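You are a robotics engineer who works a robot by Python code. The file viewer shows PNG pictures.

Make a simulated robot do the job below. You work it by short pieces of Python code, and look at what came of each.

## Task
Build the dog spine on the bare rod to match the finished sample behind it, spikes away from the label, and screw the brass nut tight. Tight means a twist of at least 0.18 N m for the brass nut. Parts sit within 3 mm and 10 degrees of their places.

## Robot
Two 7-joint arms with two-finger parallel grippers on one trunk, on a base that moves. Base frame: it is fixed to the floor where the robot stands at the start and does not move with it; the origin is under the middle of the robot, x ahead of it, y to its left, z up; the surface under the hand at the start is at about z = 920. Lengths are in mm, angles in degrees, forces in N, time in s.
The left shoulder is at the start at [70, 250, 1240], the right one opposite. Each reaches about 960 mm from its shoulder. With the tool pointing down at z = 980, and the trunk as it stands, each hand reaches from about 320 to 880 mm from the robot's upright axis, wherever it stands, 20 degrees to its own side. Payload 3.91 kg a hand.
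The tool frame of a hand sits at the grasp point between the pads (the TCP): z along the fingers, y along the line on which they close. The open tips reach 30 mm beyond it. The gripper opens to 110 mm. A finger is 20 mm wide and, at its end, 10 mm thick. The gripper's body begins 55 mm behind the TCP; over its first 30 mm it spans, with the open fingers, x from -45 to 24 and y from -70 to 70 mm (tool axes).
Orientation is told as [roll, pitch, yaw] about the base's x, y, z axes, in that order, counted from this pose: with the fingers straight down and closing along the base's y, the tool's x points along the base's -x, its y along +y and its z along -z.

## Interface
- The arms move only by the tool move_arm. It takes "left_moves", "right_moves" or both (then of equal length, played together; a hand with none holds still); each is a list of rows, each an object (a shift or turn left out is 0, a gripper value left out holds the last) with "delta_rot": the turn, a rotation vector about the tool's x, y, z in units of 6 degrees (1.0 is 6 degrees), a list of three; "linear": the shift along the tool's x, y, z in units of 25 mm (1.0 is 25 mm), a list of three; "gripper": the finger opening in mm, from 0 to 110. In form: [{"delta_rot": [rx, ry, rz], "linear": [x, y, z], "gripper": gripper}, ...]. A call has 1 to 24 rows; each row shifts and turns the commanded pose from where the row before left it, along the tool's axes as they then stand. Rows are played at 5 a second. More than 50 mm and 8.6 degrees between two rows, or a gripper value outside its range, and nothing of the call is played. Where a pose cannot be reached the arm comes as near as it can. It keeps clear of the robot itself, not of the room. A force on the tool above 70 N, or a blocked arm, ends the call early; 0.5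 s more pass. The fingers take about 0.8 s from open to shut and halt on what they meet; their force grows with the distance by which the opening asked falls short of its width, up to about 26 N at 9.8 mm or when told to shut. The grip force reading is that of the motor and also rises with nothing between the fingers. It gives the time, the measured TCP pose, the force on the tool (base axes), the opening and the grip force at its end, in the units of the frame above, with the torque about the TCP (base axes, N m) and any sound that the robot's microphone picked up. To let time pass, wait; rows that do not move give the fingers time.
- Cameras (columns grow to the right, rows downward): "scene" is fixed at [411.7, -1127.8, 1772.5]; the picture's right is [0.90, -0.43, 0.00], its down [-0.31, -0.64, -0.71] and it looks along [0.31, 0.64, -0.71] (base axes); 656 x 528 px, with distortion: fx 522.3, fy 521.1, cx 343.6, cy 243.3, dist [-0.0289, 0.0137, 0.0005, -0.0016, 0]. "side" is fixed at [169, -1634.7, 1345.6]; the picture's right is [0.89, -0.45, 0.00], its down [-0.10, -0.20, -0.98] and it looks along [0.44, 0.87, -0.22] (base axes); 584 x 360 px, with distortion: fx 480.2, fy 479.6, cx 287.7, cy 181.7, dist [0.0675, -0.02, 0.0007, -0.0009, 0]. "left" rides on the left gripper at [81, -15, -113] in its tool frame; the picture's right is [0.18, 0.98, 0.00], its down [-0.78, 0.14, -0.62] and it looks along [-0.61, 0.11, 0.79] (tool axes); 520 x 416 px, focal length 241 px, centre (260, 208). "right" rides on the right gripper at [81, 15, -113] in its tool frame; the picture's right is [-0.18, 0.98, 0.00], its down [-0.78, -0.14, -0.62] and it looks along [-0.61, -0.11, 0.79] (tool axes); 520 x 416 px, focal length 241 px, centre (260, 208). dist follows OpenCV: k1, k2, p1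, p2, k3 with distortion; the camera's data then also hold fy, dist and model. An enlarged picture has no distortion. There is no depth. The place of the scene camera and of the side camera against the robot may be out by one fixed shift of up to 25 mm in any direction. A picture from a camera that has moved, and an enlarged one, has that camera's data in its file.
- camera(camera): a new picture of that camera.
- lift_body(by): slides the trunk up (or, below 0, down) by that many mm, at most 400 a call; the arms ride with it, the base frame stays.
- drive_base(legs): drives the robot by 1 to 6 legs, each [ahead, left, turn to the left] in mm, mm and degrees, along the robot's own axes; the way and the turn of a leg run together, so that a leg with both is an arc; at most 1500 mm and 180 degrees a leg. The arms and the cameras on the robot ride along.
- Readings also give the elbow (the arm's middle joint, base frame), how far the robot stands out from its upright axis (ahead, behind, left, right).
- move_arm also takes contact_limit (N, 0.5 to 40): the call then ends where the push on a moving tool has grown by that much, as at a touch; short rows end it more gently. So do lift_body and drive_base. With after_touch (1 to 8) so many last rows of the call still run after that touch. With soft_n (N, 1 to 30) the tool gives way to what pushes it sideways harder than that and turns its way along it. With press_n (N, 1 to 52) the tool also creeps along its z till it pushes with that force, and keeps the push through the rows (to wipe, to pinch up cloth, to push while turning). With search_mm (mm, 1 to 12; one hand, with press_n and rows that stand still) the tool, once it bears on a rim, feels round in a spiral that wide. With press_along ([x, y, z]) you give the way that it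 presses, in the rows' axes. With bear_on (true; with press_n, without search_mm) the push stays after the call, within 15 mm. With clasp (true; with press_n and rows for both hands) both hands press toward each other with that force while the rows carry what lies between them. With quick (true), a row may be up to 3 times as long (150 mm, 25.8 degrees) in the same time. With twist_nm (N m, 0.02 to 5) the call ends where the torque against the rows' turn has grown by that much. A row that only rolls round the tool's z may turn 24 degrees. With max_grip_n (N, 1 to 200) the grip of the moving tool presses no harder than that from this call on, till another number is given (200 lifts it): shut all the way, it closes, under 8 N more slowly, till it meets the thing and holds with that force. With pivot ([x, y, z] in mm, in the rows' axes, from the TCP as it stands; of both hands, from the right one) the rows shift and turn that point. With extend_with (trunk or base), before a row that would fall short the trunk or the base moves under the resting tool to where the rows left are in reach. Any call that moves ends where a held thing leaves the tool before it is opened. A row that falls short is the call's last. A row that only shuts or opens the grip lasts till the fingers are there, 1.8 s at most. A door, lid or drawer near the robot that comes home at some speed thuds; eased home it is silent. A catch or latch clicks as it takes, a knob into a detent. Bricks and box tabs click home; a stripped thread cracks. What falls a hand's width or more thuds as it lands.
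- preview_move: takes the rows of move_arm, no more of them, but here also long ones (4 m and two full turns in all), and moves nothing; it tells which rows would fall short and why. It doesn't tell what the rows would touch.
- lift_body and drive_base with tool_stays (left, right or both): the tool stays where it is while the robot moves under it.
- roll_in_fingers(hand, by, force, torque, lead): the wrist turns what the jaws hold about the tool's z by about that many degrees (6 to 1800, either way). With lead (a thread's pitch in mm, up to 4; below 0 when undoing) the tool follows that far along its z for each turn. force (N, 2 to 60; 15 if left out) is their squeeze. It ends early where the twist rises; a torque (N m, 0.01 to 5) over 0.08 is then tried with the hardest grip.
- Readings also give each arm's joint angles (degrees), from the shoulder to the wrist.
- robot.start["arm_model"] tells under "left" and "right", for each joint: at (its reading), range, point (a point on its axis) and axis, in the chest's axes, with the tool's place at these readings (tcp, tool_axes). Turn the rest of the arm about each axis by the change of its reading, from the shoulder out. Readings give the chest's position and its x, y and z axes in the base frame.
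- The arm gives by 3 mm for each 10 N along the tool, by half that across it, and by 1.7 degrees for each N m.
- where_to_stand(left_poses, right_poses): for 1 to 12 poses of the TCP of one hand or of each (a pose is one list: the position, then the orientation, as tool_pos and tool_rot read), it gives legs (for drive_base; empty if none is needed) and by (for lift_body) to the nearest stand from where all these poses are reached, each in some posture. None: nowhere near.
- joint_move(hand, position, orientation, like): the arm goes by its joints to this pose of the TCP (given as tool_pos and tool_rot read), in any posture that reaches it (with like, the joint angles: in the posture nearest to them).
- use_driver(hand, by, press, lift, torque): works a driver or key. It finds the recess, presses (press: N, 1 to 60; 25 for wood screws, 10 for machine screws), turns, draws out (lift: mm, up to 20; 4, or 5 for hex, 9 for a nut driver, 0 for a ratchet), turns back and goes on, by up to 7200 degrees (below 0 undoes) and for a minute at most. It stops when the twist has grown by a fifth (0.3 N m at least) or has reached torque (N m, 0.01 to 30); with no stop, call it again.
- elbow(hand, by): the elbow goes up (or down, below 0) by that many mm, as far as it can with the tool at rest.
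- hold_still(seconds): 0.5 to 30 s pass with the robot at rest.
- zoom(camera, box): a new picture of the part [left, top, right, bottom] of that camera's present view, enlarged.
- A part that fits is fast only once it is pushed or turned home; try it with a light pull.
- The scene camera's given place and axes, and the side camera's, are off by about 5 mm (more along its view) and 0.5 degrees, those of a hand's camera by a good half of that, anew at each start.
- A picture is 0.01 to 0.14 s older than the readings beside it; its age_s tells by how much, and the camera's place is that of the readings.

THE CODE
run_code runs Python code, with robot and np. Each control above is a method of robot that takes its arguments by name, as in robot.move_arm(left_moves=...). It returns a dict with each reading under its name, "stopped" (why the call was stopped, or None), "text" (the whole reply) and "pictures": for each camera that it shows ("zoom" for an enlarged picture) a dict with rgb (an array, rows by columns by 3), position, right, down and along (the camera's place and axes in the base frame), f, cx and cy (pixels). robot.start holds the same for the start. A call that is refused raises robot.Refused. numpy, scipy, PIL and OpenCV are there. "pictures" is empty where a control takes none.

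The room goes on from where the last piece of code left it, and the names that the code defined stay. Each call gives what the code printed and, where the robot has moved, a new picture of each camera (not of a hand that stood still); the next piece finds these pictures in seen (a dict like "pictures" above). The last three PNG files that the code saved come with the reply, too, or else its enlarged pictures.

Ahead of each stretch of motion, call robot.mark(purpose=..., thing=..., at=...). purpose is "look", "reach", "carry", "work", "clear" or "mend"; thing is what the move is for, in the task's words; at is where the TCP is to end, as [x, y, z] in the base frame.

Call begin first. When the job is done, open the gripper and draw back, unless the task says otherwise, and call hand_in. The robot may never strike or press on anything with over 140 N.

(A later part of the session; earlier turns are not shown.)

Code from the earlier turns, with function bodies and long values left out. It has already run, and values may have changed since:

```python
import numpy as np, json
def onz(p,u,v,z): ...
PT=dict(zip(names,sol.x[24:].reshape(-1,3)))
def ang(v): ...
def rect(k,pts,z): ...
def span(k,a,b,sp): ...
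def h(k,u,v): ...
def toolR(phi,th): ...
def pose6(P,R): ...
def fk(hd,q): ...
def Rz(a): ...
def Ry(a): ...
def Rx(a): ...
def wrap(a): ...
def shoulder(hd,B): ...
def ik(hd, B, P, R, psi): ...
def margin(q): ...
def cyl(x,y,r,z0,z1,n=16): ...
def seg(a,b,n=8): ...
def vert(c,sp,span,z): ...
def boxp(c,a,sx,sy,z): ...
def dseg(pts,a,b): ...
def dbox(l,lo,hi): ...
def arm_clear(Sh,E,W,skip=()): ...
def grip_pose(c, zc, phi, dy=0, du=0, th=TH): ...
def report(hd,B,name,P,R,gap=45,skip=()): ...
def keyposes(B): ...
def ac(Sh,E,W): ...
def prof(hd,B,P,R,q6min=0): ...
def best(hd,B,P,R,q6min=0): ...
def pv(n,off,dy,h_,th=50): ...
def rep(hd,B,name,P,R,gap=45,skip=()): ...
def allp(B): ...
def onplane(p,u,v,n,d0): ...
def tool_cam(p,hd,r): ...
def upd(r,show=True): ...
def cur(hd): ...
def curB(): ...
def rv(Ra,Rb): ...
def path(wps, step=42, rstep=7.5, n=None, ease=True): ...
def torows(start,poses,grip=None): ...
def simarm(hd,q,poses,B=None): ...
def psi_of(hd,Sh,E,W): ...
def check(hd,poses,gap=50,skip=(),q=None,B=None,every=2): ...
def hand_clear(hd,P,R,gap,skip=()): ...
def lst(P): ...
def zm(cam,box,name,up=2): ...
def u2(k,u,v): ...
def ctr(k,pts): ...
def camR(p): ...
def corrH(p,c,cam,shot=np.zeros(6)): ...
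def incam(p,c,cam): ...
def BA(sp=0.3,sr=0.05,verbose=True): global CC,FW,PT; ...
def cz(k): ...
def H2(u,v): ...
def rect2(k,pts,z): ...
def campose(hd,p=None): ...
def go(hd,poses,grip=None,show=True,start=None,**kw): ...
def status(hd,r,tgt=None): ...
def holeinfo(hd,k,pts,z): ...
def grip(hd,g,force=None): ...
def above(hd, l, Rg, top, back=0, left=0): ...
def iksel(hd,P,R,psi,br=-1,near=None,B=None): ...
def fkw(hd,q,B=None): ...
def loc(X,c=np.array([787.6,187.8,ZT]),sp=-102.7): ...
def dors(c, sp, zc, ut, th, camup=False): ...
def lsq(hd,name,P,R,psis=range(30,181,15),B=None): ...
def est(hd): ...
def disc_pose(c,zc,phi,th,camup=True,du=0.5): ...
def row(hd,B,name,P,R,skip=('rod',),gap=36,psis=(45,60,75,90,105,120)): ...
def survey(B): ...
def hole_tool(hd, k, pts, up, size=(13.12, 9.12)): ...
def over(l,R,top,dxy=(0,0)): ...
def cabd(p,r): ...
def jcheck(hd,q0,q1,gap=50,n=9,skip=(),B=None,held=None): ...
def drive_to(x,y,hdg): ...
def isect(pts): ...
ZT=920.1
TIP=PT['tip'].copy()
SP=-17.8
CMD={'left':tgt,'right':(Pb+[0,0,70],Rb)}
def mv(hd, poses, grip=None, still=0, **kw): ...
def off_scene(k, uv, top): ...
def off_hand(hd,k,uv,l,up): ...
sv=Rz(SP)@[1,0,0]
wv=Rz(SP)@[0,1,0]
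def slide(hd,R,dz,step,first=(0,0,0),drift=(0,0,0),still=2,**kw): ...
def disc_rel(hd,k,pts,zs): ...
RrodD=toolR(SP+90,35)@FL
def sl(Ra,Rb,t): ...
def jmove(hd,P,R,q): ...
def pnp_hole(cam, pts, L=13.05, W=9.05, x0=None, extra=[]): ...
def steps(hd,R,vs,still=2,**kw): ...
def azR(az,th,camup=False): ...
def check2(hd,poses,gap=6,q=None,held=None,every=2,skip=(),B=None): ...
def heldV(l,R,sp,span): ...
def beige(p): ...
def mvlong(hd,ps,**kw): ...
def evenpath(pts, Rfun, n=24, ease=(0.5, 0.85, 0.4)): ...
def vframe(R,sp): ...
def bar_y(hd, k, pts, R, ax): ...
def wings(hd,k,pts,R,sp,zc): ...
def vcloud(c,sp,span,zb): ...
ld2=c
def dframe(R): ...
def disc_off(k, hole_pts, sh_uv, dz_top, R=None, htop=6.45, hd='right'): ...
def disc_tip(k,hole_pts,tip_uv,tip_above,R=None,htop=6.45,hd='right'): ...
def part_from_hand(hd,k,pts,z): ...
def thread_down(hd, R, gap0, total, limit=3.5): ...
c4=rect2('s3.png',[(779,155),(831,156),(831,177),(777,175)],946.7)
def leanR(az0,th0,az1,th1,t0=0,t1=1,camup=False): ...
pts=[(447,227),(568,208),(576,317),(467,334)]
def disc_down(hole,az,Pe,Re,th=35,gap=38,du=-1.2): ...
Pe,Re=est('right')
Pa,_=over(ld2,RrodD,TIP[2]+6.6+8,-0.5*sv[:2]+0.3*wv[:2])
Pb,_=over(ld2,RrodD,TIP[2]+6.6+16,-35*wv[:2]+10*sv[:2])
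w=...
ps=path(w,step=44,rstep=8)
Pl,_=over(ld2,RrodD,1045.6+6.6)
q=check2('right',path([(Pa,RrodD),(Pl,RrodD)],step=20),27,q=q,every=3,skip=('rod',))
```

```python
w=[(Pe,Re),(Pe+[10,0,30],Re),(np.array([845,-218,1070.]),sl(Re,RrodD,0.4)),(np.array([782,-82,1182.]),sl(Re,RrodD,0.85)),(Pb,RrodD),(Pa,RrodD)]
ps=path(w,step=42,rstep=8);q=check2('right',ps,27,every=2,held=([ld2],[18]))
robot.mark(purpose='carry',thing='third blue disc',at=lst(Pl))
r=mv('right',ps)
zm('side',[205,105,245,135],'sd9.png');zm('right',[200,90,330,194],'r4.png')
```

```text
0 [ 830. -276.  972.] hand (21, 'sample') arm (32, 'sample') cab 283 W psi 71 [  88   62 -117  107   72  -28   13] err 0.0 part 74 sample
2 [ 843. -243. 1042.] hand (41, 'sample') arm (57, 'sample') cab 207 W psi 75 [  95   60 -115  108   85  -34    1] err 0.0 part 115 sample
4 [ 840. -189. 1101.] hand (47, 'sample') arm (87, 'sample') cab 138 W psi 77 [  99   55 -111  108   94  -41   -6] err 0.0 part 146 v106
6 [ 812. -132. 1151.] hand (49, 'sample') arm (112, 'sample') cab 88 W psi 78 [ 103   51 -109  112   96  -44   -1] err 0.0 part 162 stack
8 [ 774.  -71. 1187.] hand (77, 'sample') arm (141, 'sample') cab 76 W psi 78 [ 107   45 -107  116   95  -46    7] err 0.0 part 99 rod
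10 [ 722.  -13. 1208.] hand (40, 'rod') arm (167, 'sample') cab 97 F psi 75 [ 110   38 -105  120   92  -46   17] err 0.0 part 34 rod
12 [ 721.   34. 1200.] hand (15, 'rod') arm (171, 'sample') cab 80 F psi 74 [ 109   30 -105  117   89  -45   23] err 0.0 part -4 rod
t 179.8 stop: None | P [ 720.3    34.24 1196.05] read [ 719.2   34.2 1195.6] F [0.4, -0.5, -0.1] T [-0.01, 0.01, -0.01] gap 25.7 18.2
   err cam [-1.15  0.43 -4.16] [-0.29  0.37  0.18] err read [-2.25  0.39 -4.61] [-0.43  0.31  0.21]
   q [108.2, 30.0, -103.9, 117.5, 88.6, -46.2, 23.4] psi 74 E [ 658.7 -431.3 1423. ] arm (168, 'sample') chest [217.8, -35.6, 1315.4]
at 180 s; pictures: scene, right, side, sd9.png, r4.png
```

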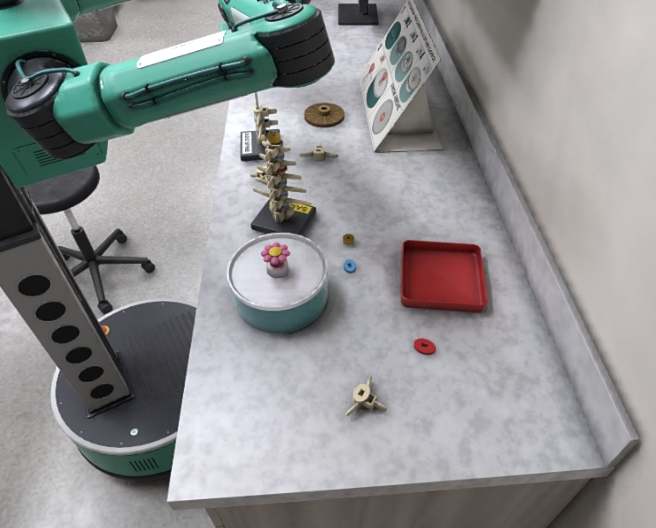

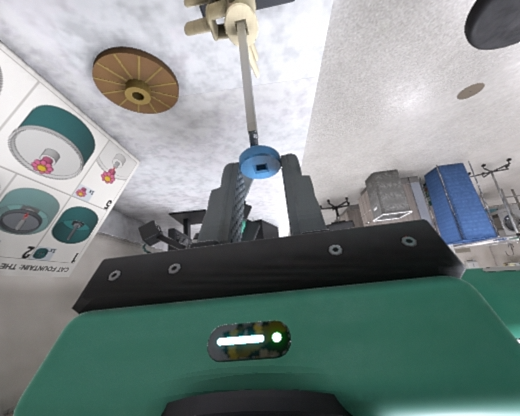

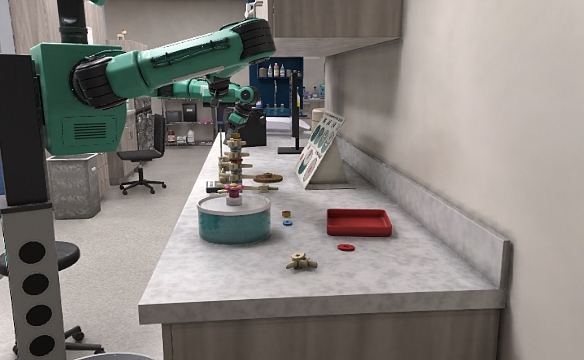

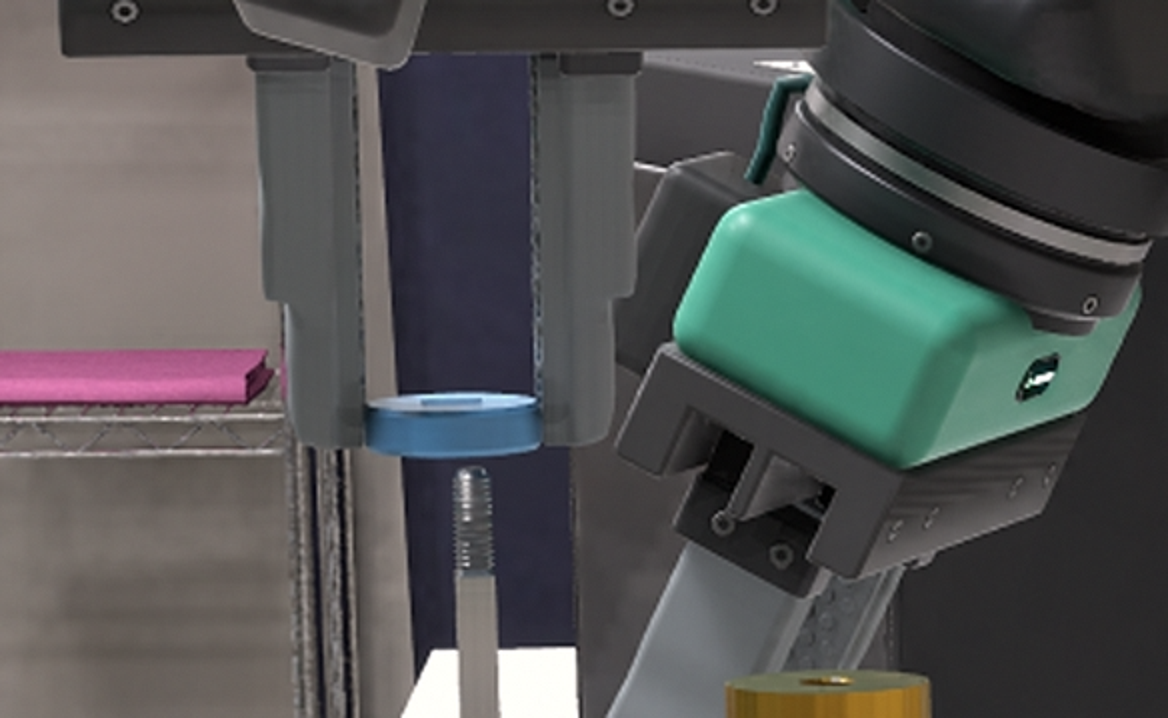

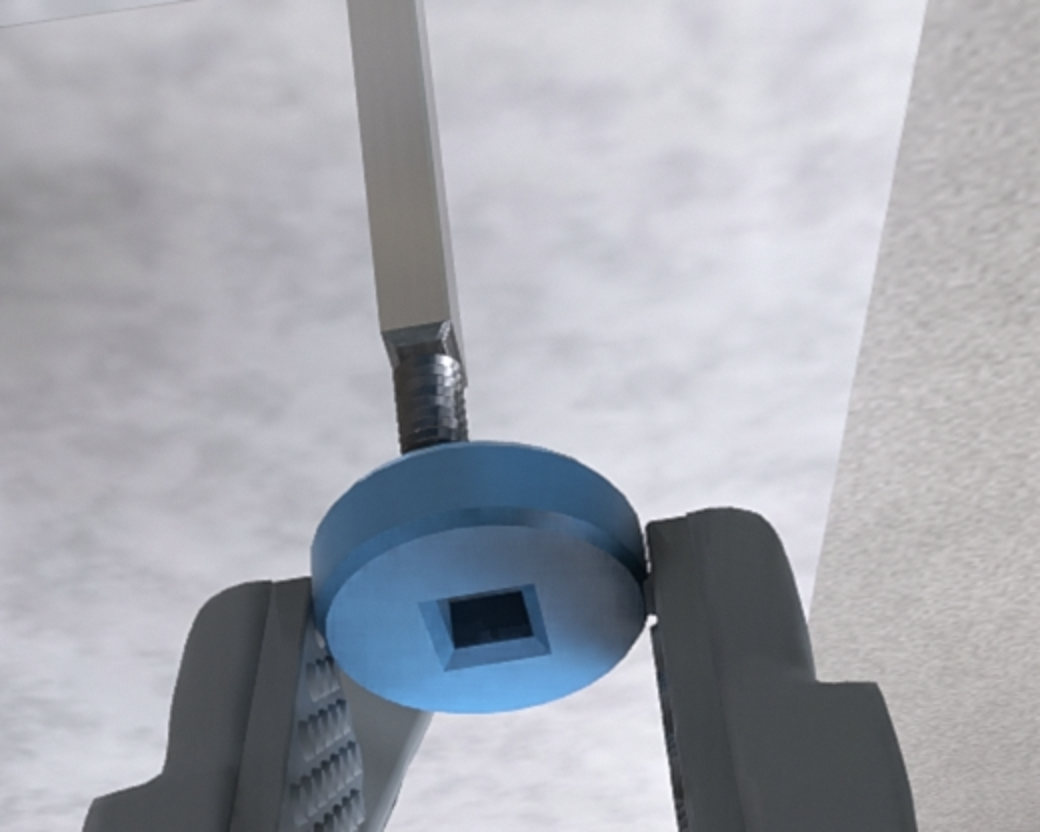

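```python
o=disc_off('r4.png',[(418,603),(536,584),(551,654),(444,671)],[(381,333),(449,320)],9.85)
d=2.35*sv-(o[1]+0.1)*wv;print(d)
vs=[d*0.7+[0,0,-0.3],d*0.3+[0,0,-1.0]]+[[0,0,-x] for x in (1.2,1.2,1.3,1.6,2,2,1.5)]
r=steps('right',RrodD,vs,still=1,soft_n=1,contact_limit=3)
zm('side',[205,105,245,135],'sd9.png');zm('right',[217,115,304,185],'r4.png')
```

```text
hole [ -0.01  10.96 -23.86] size 9.34 12.82 yaw -179.7 89.1 shoulder [  2.76   6.19 -49.81] width 5.77
hole-rod (sv,wv) [-2.76 -0.23]
[ 2.28 -0.59  0.  ]
t 182.1 stop: None | P [ 722.44   35.18 1184.27] read [ 721.4   35.1 1182.8] F [-0.4, 0.1, -0.1] T [0.01, 0.01, 0.02] gap 25.7 17.7
   q [107.0, 29.9, -104.5, 117.3, 87.0, -45.6, 23.7] psi 75 E [ 660.8 -431.4 1412.9] arm (157, 'sample') chest [217.8, -35.4, 1315.4]
at 182 s; pictures: scene, right, side, sd9.png, r4.png
```

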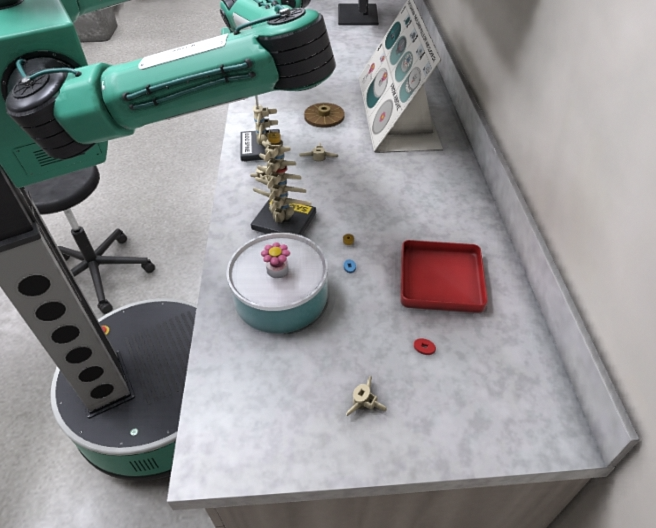

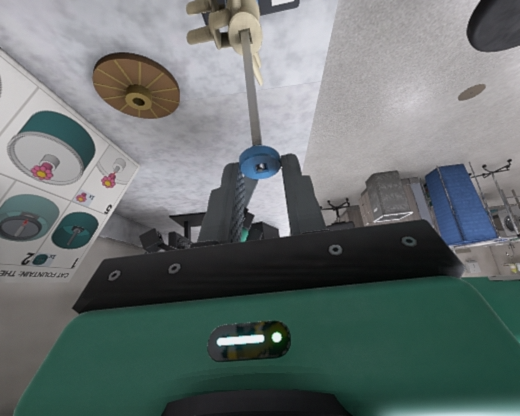

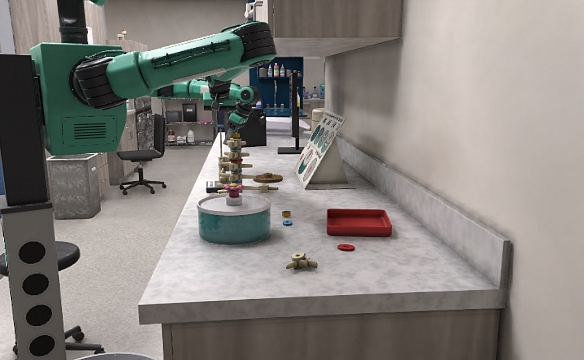

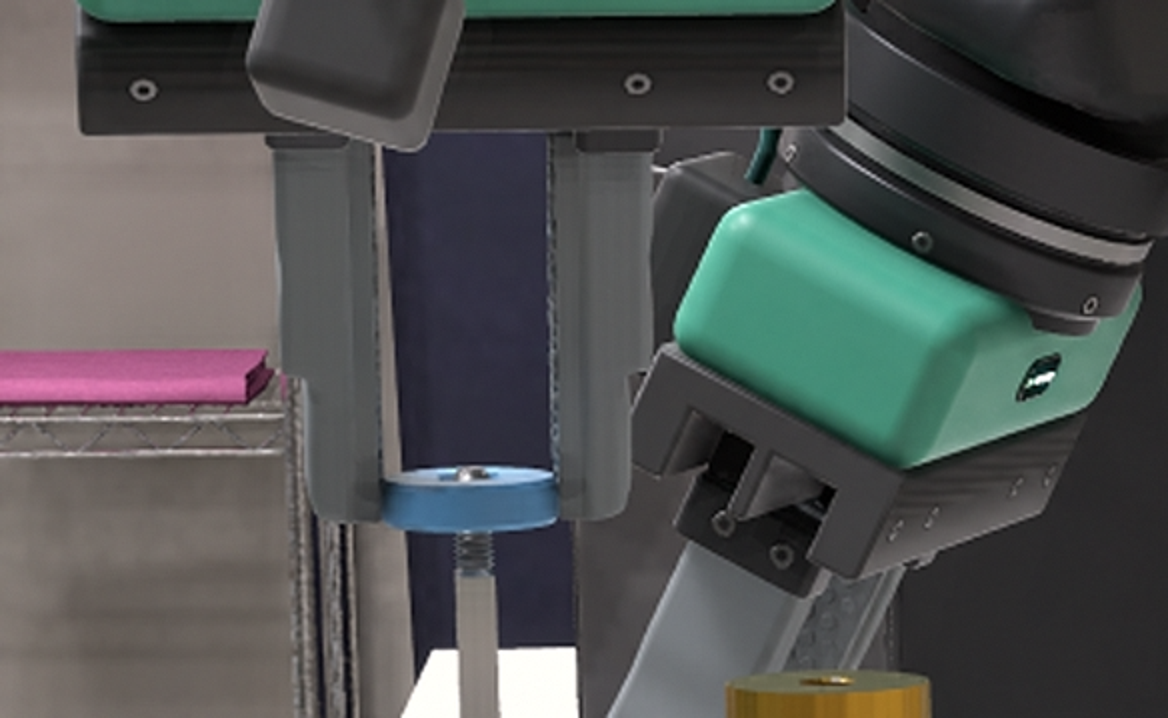

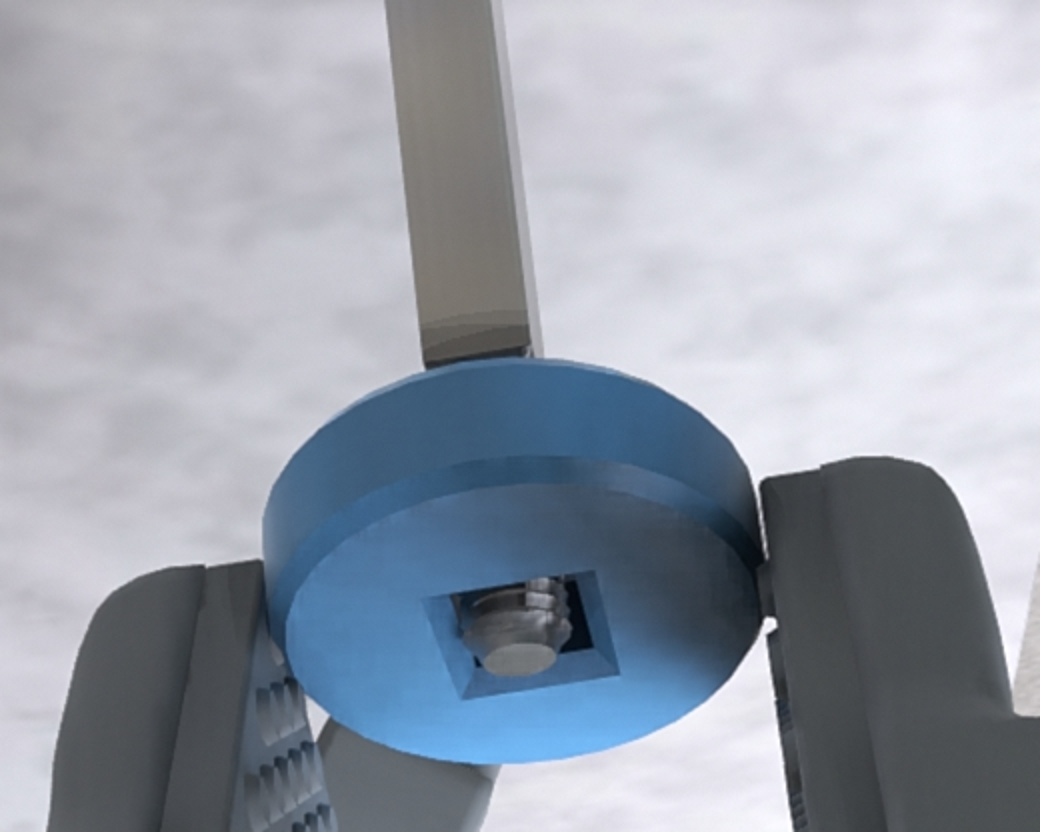

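```python
o=disc_tip('r4.png',[(422,598),(595,570),(620,675),(462,700)],(519,659),1.45)
def disc_slide(d,bottom,seat,hd='right',R=None):
    # bottom: disc underside relative to the tip (negative); seat: z of the surface it lands on
    R=RrodD if R is None else R
    total=TIP[2]+bottom-seat;a=bottom+13.5
    dz=[a/2,a/2,1.1,1,1,1,1.3,2,3];tail=[4,2.5,1.5,1.1,1,1,1,1,1]
    mid=total+3.0-sum(dz)-sum(tail)
    if mid>0:
        n=max(1,min(5,int(np.ceil(mid/12))));dz+=[mid/n]*n
    else: tail=[1.0]*int(np.ceil(total+3-sum(dz)))
    dz+=tail;print(np.round(np.cumsum(dz),1),total)
    return steps(hd,R,[(d if i==0 else 0)+np.array([0.15,0.3,0])*x/147+[0,0,-x] for i,x in enumerate(dz)],still=0,soft_n=1,contact_limit=3.2)
if np.abs(o).max()<0.9:
    r=disc_slide(0.25*sv-0.7*o[1]*wv,-1.45-6.6,1045.6)
    zm('side',[205,135,245,165],'sd9.png');zm('right',[200,100,330,204],'r4.png')
```

```text
hole [ -0.02  10.98 -23.86] tip [  0.39  10.46 -22.41] hole-rod [-0.41  0.52]
[  2.7   5.5   6.6   7.6   8.6   9.6  10.9  12.8  15.8  32.1  48.3  64.5  80.8  97.  101.  103.5 105.  106.1 107.1 108.1 109.1 110.1 111.1] 108.09819680914484
t 184.1 stop: stopped in row 8 (right hand): the force on the tool changed by as much as was asked; the commanded pose now lies on the row's line, as far along as the tool got | P [ 722.2    35.31 1175.38] read [ 721.7   35.1 1176.1] F [-0.4, 0.0, 0.1] T [0.01, -0.01, 0.0] gap 25.6 18.2
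   q [106.2, 30.0, -104.9, 117.5, 85.7, -45.2, 24.1] psi 74 E [ 658.8 -432.5 1409.4] arm (150, 'sample') chest [217.9, -35.2, 1315.4]
    stopped in row 8 (right hand): the force on the tool changed by as much as was asked; the commanded pose now lies on the row's line, as far along as the tool got
at 184 s; pictures: scene, right, side, sd9.png, r4.png
```

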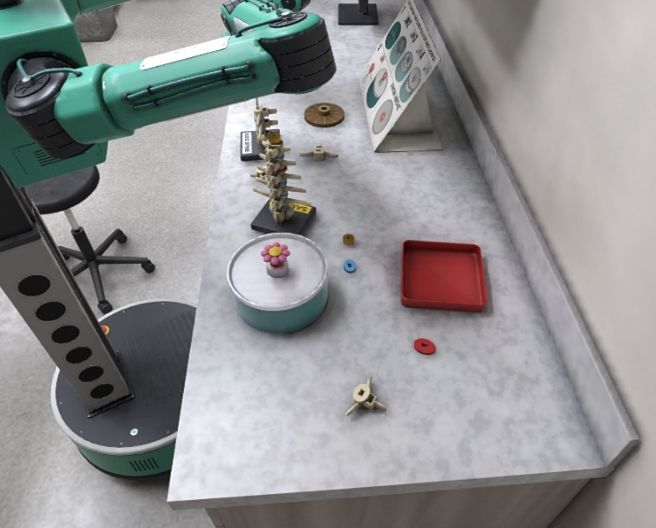

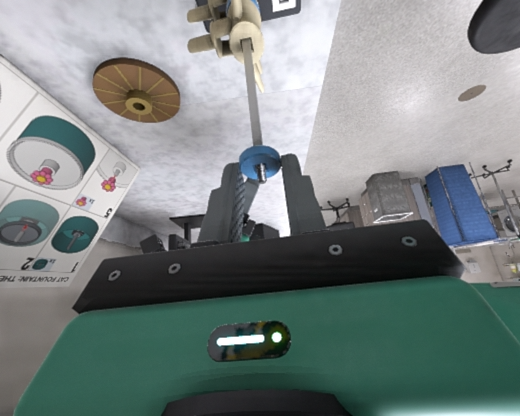

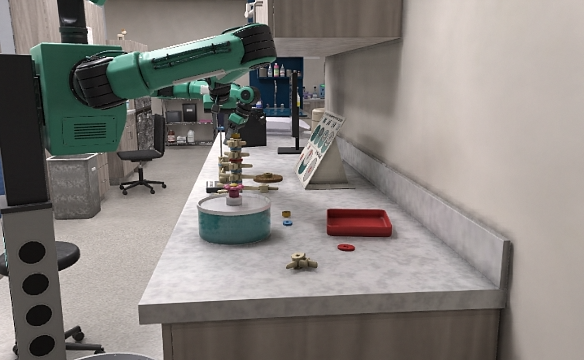

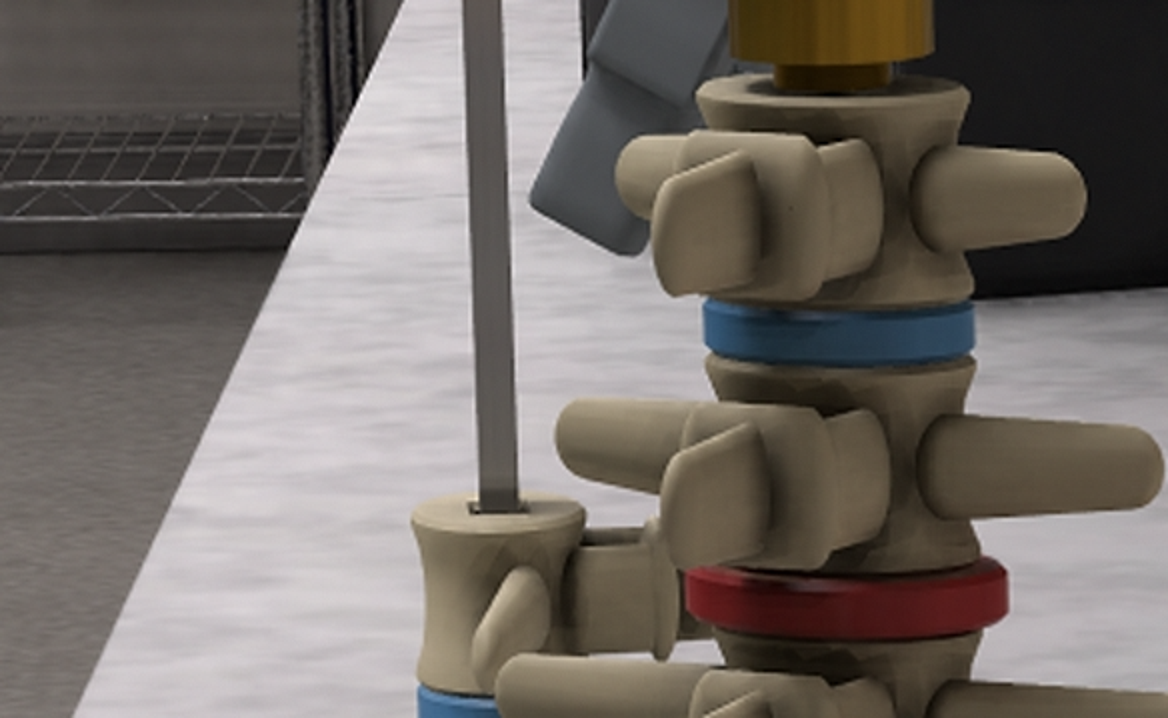

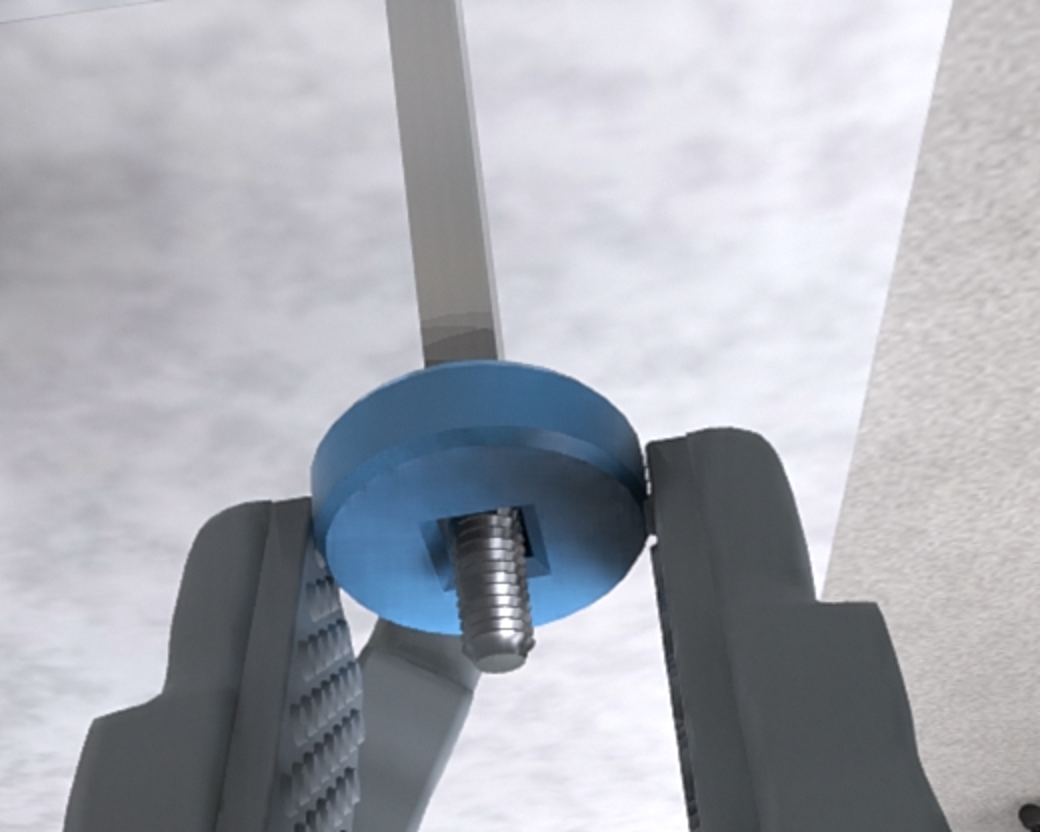

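```python
zm('side',[205,105,245,135],'sd9.png');zm('right',[217,125,304,195],'r4.png')
```

```text
at 184 s; pictures: sd9.png, r4.png
```

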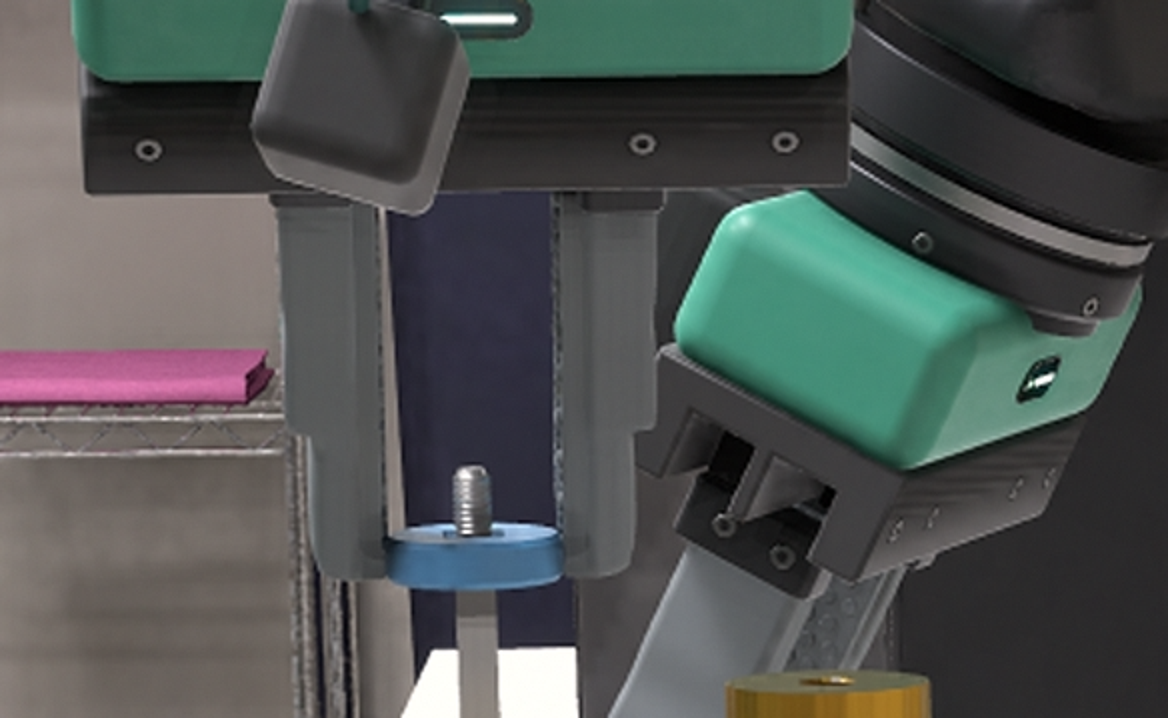

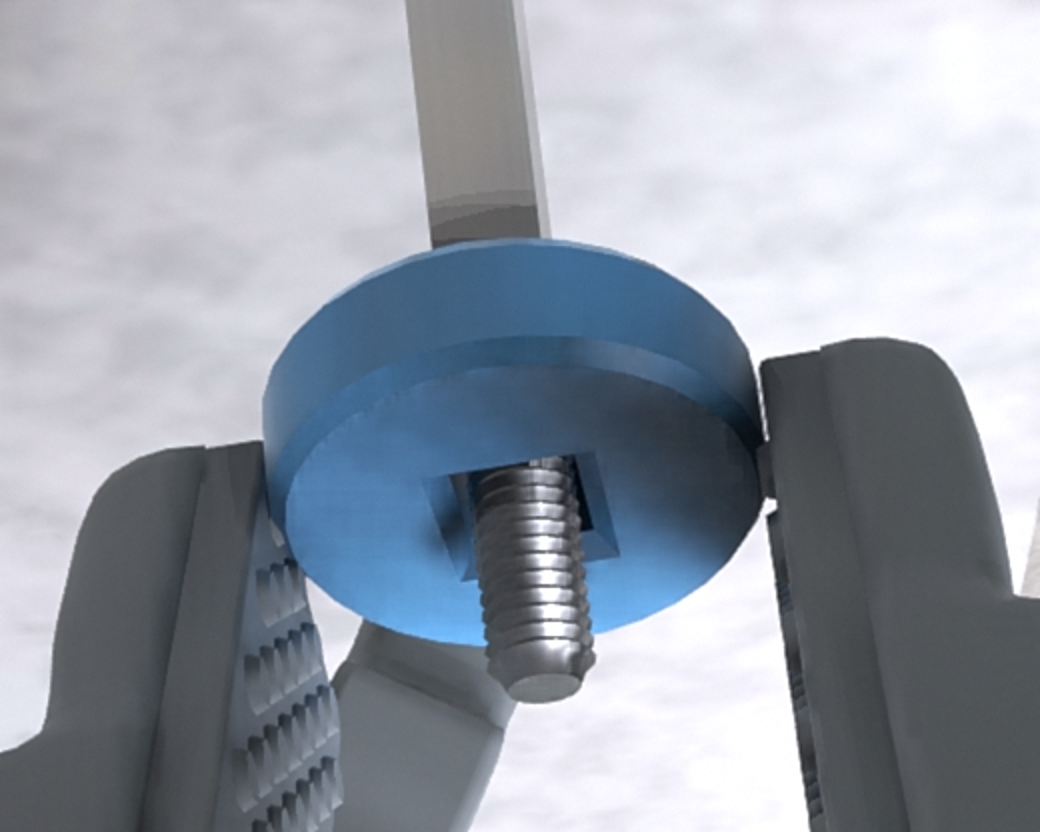

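```python
for t in (9.8,10.1,10.4): disc_tip('r4.png',[(422,479),(595,451),(620,556),(462,581)],(544,687),t)
r=robot.hold_still(seconds=0.5);print(r['right_ft_force'],r['right_wrist_torque'])
```

```text
hole [ -0.02  10.95 -23.86] tip [  0.01  11.35 -14.06] hole-rod [-0.03 -0.39]
hole [ -0.02  10.95 -23.86] tip [ -0.06  10.64 -13.76] hole-rod [0.03 0.31]
hole [ -0.02  10.95 -23.86] tip [ -0.12   9.94 -13.46] hole-rod [0.09 1.02]
[0.0, 1.0, 1.2] [0.01, 0.01, -0.02]
at 185 s; pictures: scene, side
```

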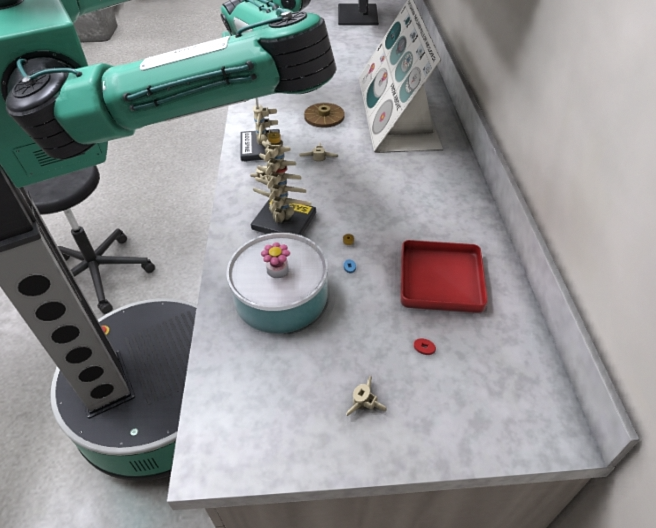

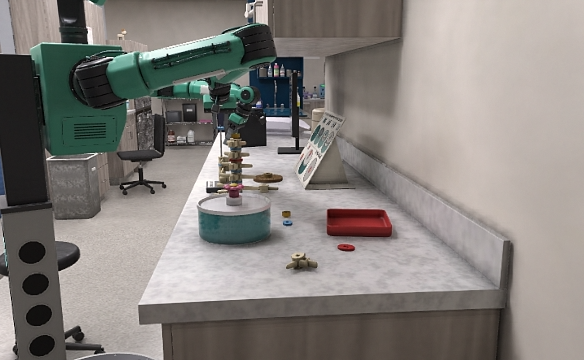

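```python
total=TIP[2]-10.1-6.6-1045.6
dz=[0.2,0.7,0.8,0.8,1,1.5,2.5];tail=[4,2.5,1.5,1.1,1,1,1,1,1];mid=total+3-sum(dz)-sum(tail);dz+=[mid/5]*5+tail
r=steps('right',RrodD,[(0.6*wv if i==0 else 0)+np.array([0.15,0.3,0])*x/147+[0,0,-x] for i,x in enumerate(dz)],still=0,soft_n=1,contact_limit=3.5)
zm('side',[205,135,245,165],'sd9.png');zm('right',[200,100,330,204],'r4.png')
```

```text
t 191.5 stop: stopped in row 21 (right hand): the force on the tool changed by as much as was asked; the commanded pose now lies on the row's line, as far along as the tool got | P [ 722.17   34.55 1076.74] read [ 722.6   34.7 1075.9] F [1.1, 0.9, -0.6] T [0.02, -0.03, 0.01] gap 25.6 17.8
   q [95.7, 28.7, -109.3, 116.1, 70.3, -41.1, 29.1] psi 76 E [ 675.  -424.5 1346.2] arm (70, 'sample') chest [218.0, -35.2, 1315.4]
    stopped in row 21 (right hand): the force on the tool changed by as much as was asked; the commanded pose now lies on the row's line, as far along as the tool got
at 191 s; pictures: scene, right, side, sd9.png, r4.png
```

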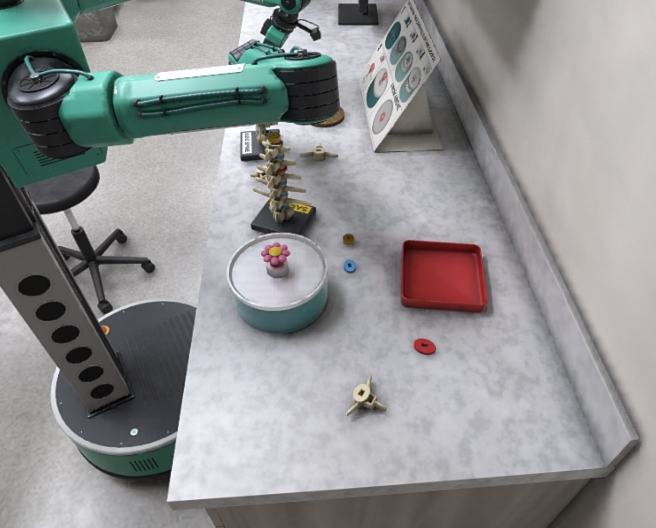

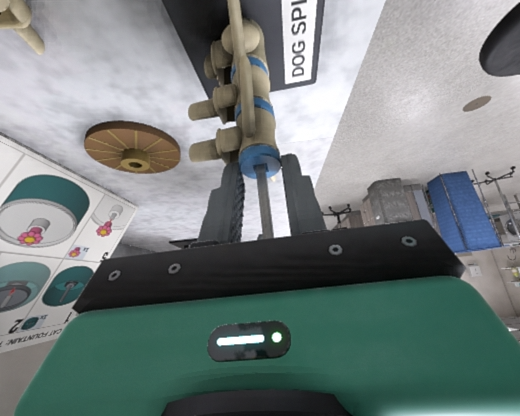

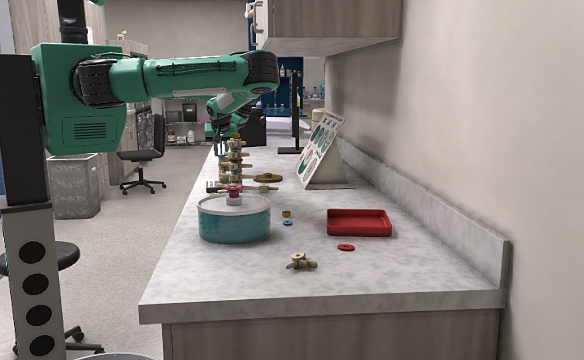

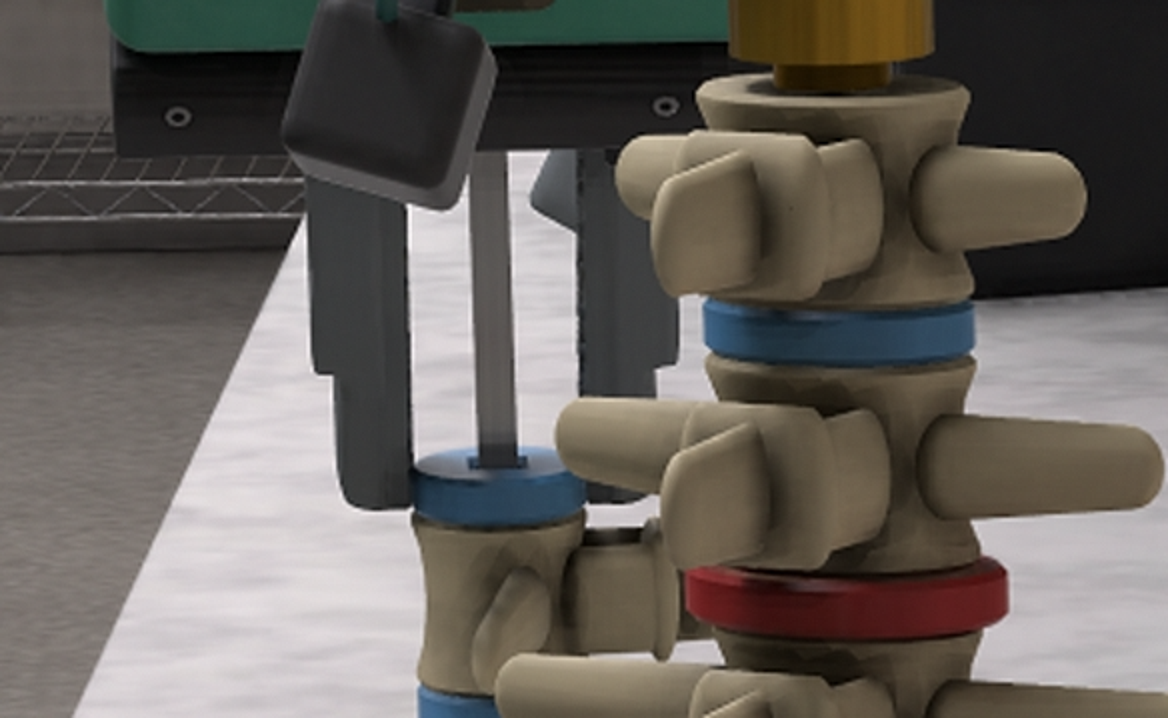

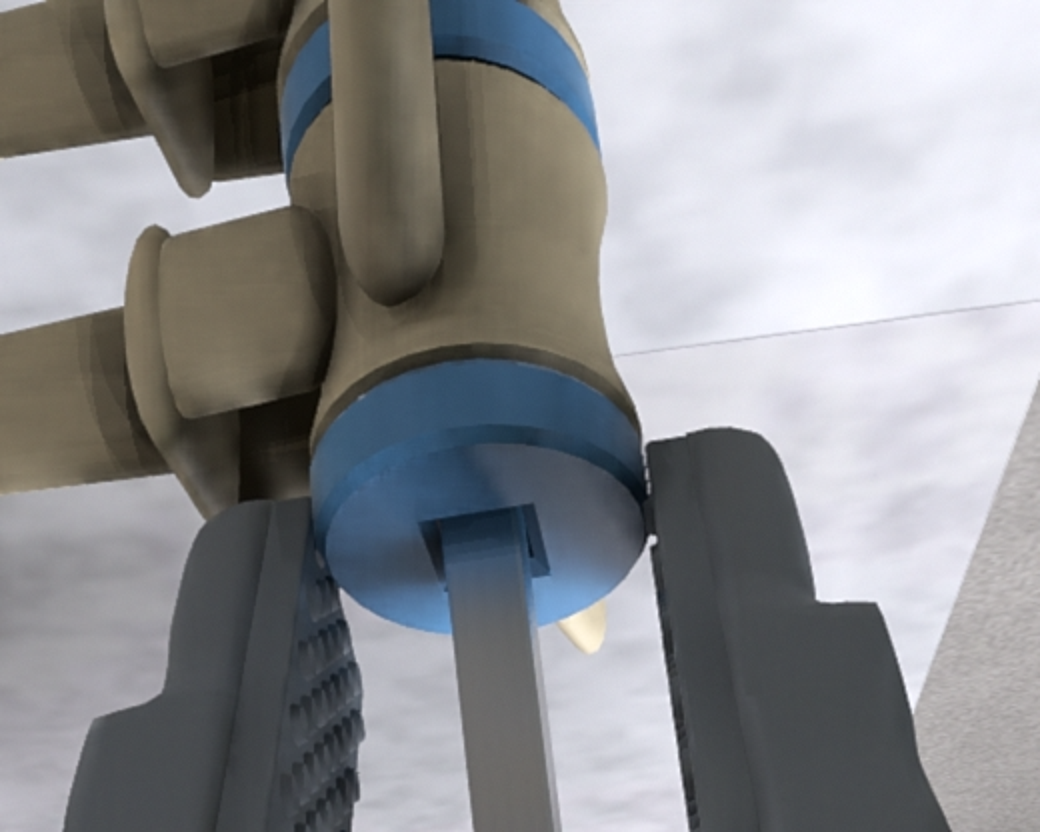

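```python
wa=onz(cz('s3.png'),*H2(591,217),933.6);wb=onz(cz('s3.png'),*H2(1019,224),933.6);print(ang(wb-wa),np.linalg.norm(wb-wa),c4,PT['v4'])
Pe,Re=est('right');CMD['right']=(Pe,Re)
sp4=ang(wb-wa)+90
Pg,Rg=dors(np.array([845.6,-66.0]),sp4,ZT+5,37.8,8,True);print(Pg)
Pp=Pg-Rg[:,2]*48
w=[(Pe,Re),(Pe-32*wv+[0,0,18],Re),(np.array([765,-35,1090.]),sl(Re,Rg,0.35)),(np.array([845,-30,1050.]),sl(Re,Rg,0.85)),(Pp,Rg)]
ps=path(w,step=34,rstep=7);q=check2('right',ps+[(Pg,Rg)],34,every=1)
RrodU=azR(SP+180,8,True);lu=RrodU.T@Rz(SP)@np.array([-42,0,-8.3])
Pa,_=over(lu,RrodU,TIP[2]+26.6+10);lsq('right','above',Pa,RrodU,psis=(55,65,75,85))
```

```text
-27.021825348517066 105.85589799787151 [846.03 -65.71 946.7 ] [845.34 -66.2  946.71]
[864.67 -28.61 954.81]
0 [ 716.   22. 1086.] hand (14, 'stack') arm (72, 'sample') cab 137 F psi 76 [  96   31 -110  118   71  -41   28] err 0.0 
1 [ 717.   -7. 1094.] hand (27, 'stack') arm (76, 'sample') cab 134 F psi 75 [  99   35 -110  120   75  -42   24] err 0.0 
2 [ 740.  -27. 1092.] hand (25, 'stack') arm (87, 'sample') cab 118 F psi 74 [ 101   35 -111  116   84  -46   18] err 0.0 
3 [ 763.  -35. 1090.] hand (37, 'stack') arm (101, 'sample') cab 100 F psi 72 [ 102   32 -112  110   91  -52   13] err 0.0 
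4 [ 783.  -35. 1086.] hand (40, 'stack') arm (115, 'sample') cab 86 F psi 71 [ 102   28 -112  104   95  -57   11] err 0.0 
5 [ 807.  -34. 1077.] hand (39, 'stack') arm (111, 'rod') cab 83 F psi 69 [ 102   24 -113   97   99  -63    8] err 0.0 
6 [ 833.  -31. 1061.] hand (51, 'stack') arm (109, 'rod') cab 90 F psi 68 [ 100   19 -114   88  102  -68    4] err 0.0 
7 [ 854.  -28. 1037.] hand (64, 'v106') arm (110, 'rod') cab 80 E psi 66 [  98   14 -116   79  103  -72    2] err 0.0 
8 [ 864.  -24. 1013.] hand (44, 'v106') arm (109, 'rod') cab 79 E psi 65 [  95   11 -117   73  103  -74    0] err 0.0 
9 [ 868.  -23. 1002.] hand (36, 'v106') arm (105, 'sample') cab 81 E psi 65 [  94   10 -118   71  103  -74   -1] err 0.0 
10 [865. -29. 955.] hand (16, 'v106') arm (77, 'sample') cab 102 E psi 65 [  90    9 -119   70  101  -71   -1] err 0.0 
above [ 765.   31. 1207.] (136, 'stack')
   55 ([120, 11, -118, 89, 130, -72, 86], (191, 'rod'), 50) ([120, 11, -118, 89, -50, 72, -94], (191, 'rod'), 50)
   65 ([113, 14, -109, 89, 122, -78, 90], (191, 'rod'), 41) ([113, 14, -109, 89, -58, 78, -90], (191, 'rod'), 41)
   75 ([107, 15, -100, 89, 114, -84, 94], (183, 'sample'), 39) ([107, 15, -100, 89, -66, 84, -86], (183, 'sample'), 39)
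   85 ([100, 16, -91, 89, 107, -91, 96], (151, 'sample'), 46) ([100, 16, -91, 89, -73, 91, -84], (151, 'sample'), 46)
at 191 s; pictures: none, as the robot has not moved
```

```python
robot.mark(purpose='clear',thing='third blue disc',at=lst(ps[1][0]))
r=grip('right',36)
robot.mark(purpose='reach',thing='middle vertebra',at=lst(Pg))
r=mv('right',ps,grip=[36]*3+[30]*(len(ps)-3))
zm('right',[195,70,325,174],'r1.png')
zm('side',[205,135,245,165],'sd9.png')
```

```text
t 192.0 stop: None | P [ 722.16   34.13 1076.87] read [ 722.5   34.3 1076.1] F [-0.8, 0.1, -0.5] T [0.0, 0.0, -0.01] gap 35.5 0.0
   q [95.7, 28.7, -109.3, 116.1, 70.4, -41.1, 29.1] psi 76 E [ 675.7 -424.3 1344.2] arm (69, 'sample') chest [217.8, -35.4, 1315.4]
t 195.1 stop: None | P [ 869.63  -21.25 1002.59] read [ 868.2  -22.8 1003. ] F [-0.1, 0.2, 0.4] T [0.04, -0.02, 0.0] gap 29.4 0.0
   err cam [1.93 1.4  0.25] [ 0.21 -0.1  -0.17] err read [ 0.49 -0.14  0.66] [ 0.04 -0.13 -0.16]
   q [94.1, 10.0, -116.7, 71.9, 102.6, -74.4, 0.5] psi 66 E [ 702.7 -295.6 1333.8] arm (102, 'sample') chest [217.4, -34.6, 1315.6]
at 195 s; pictures: scene, right, side, r1.png, sd9.png
```

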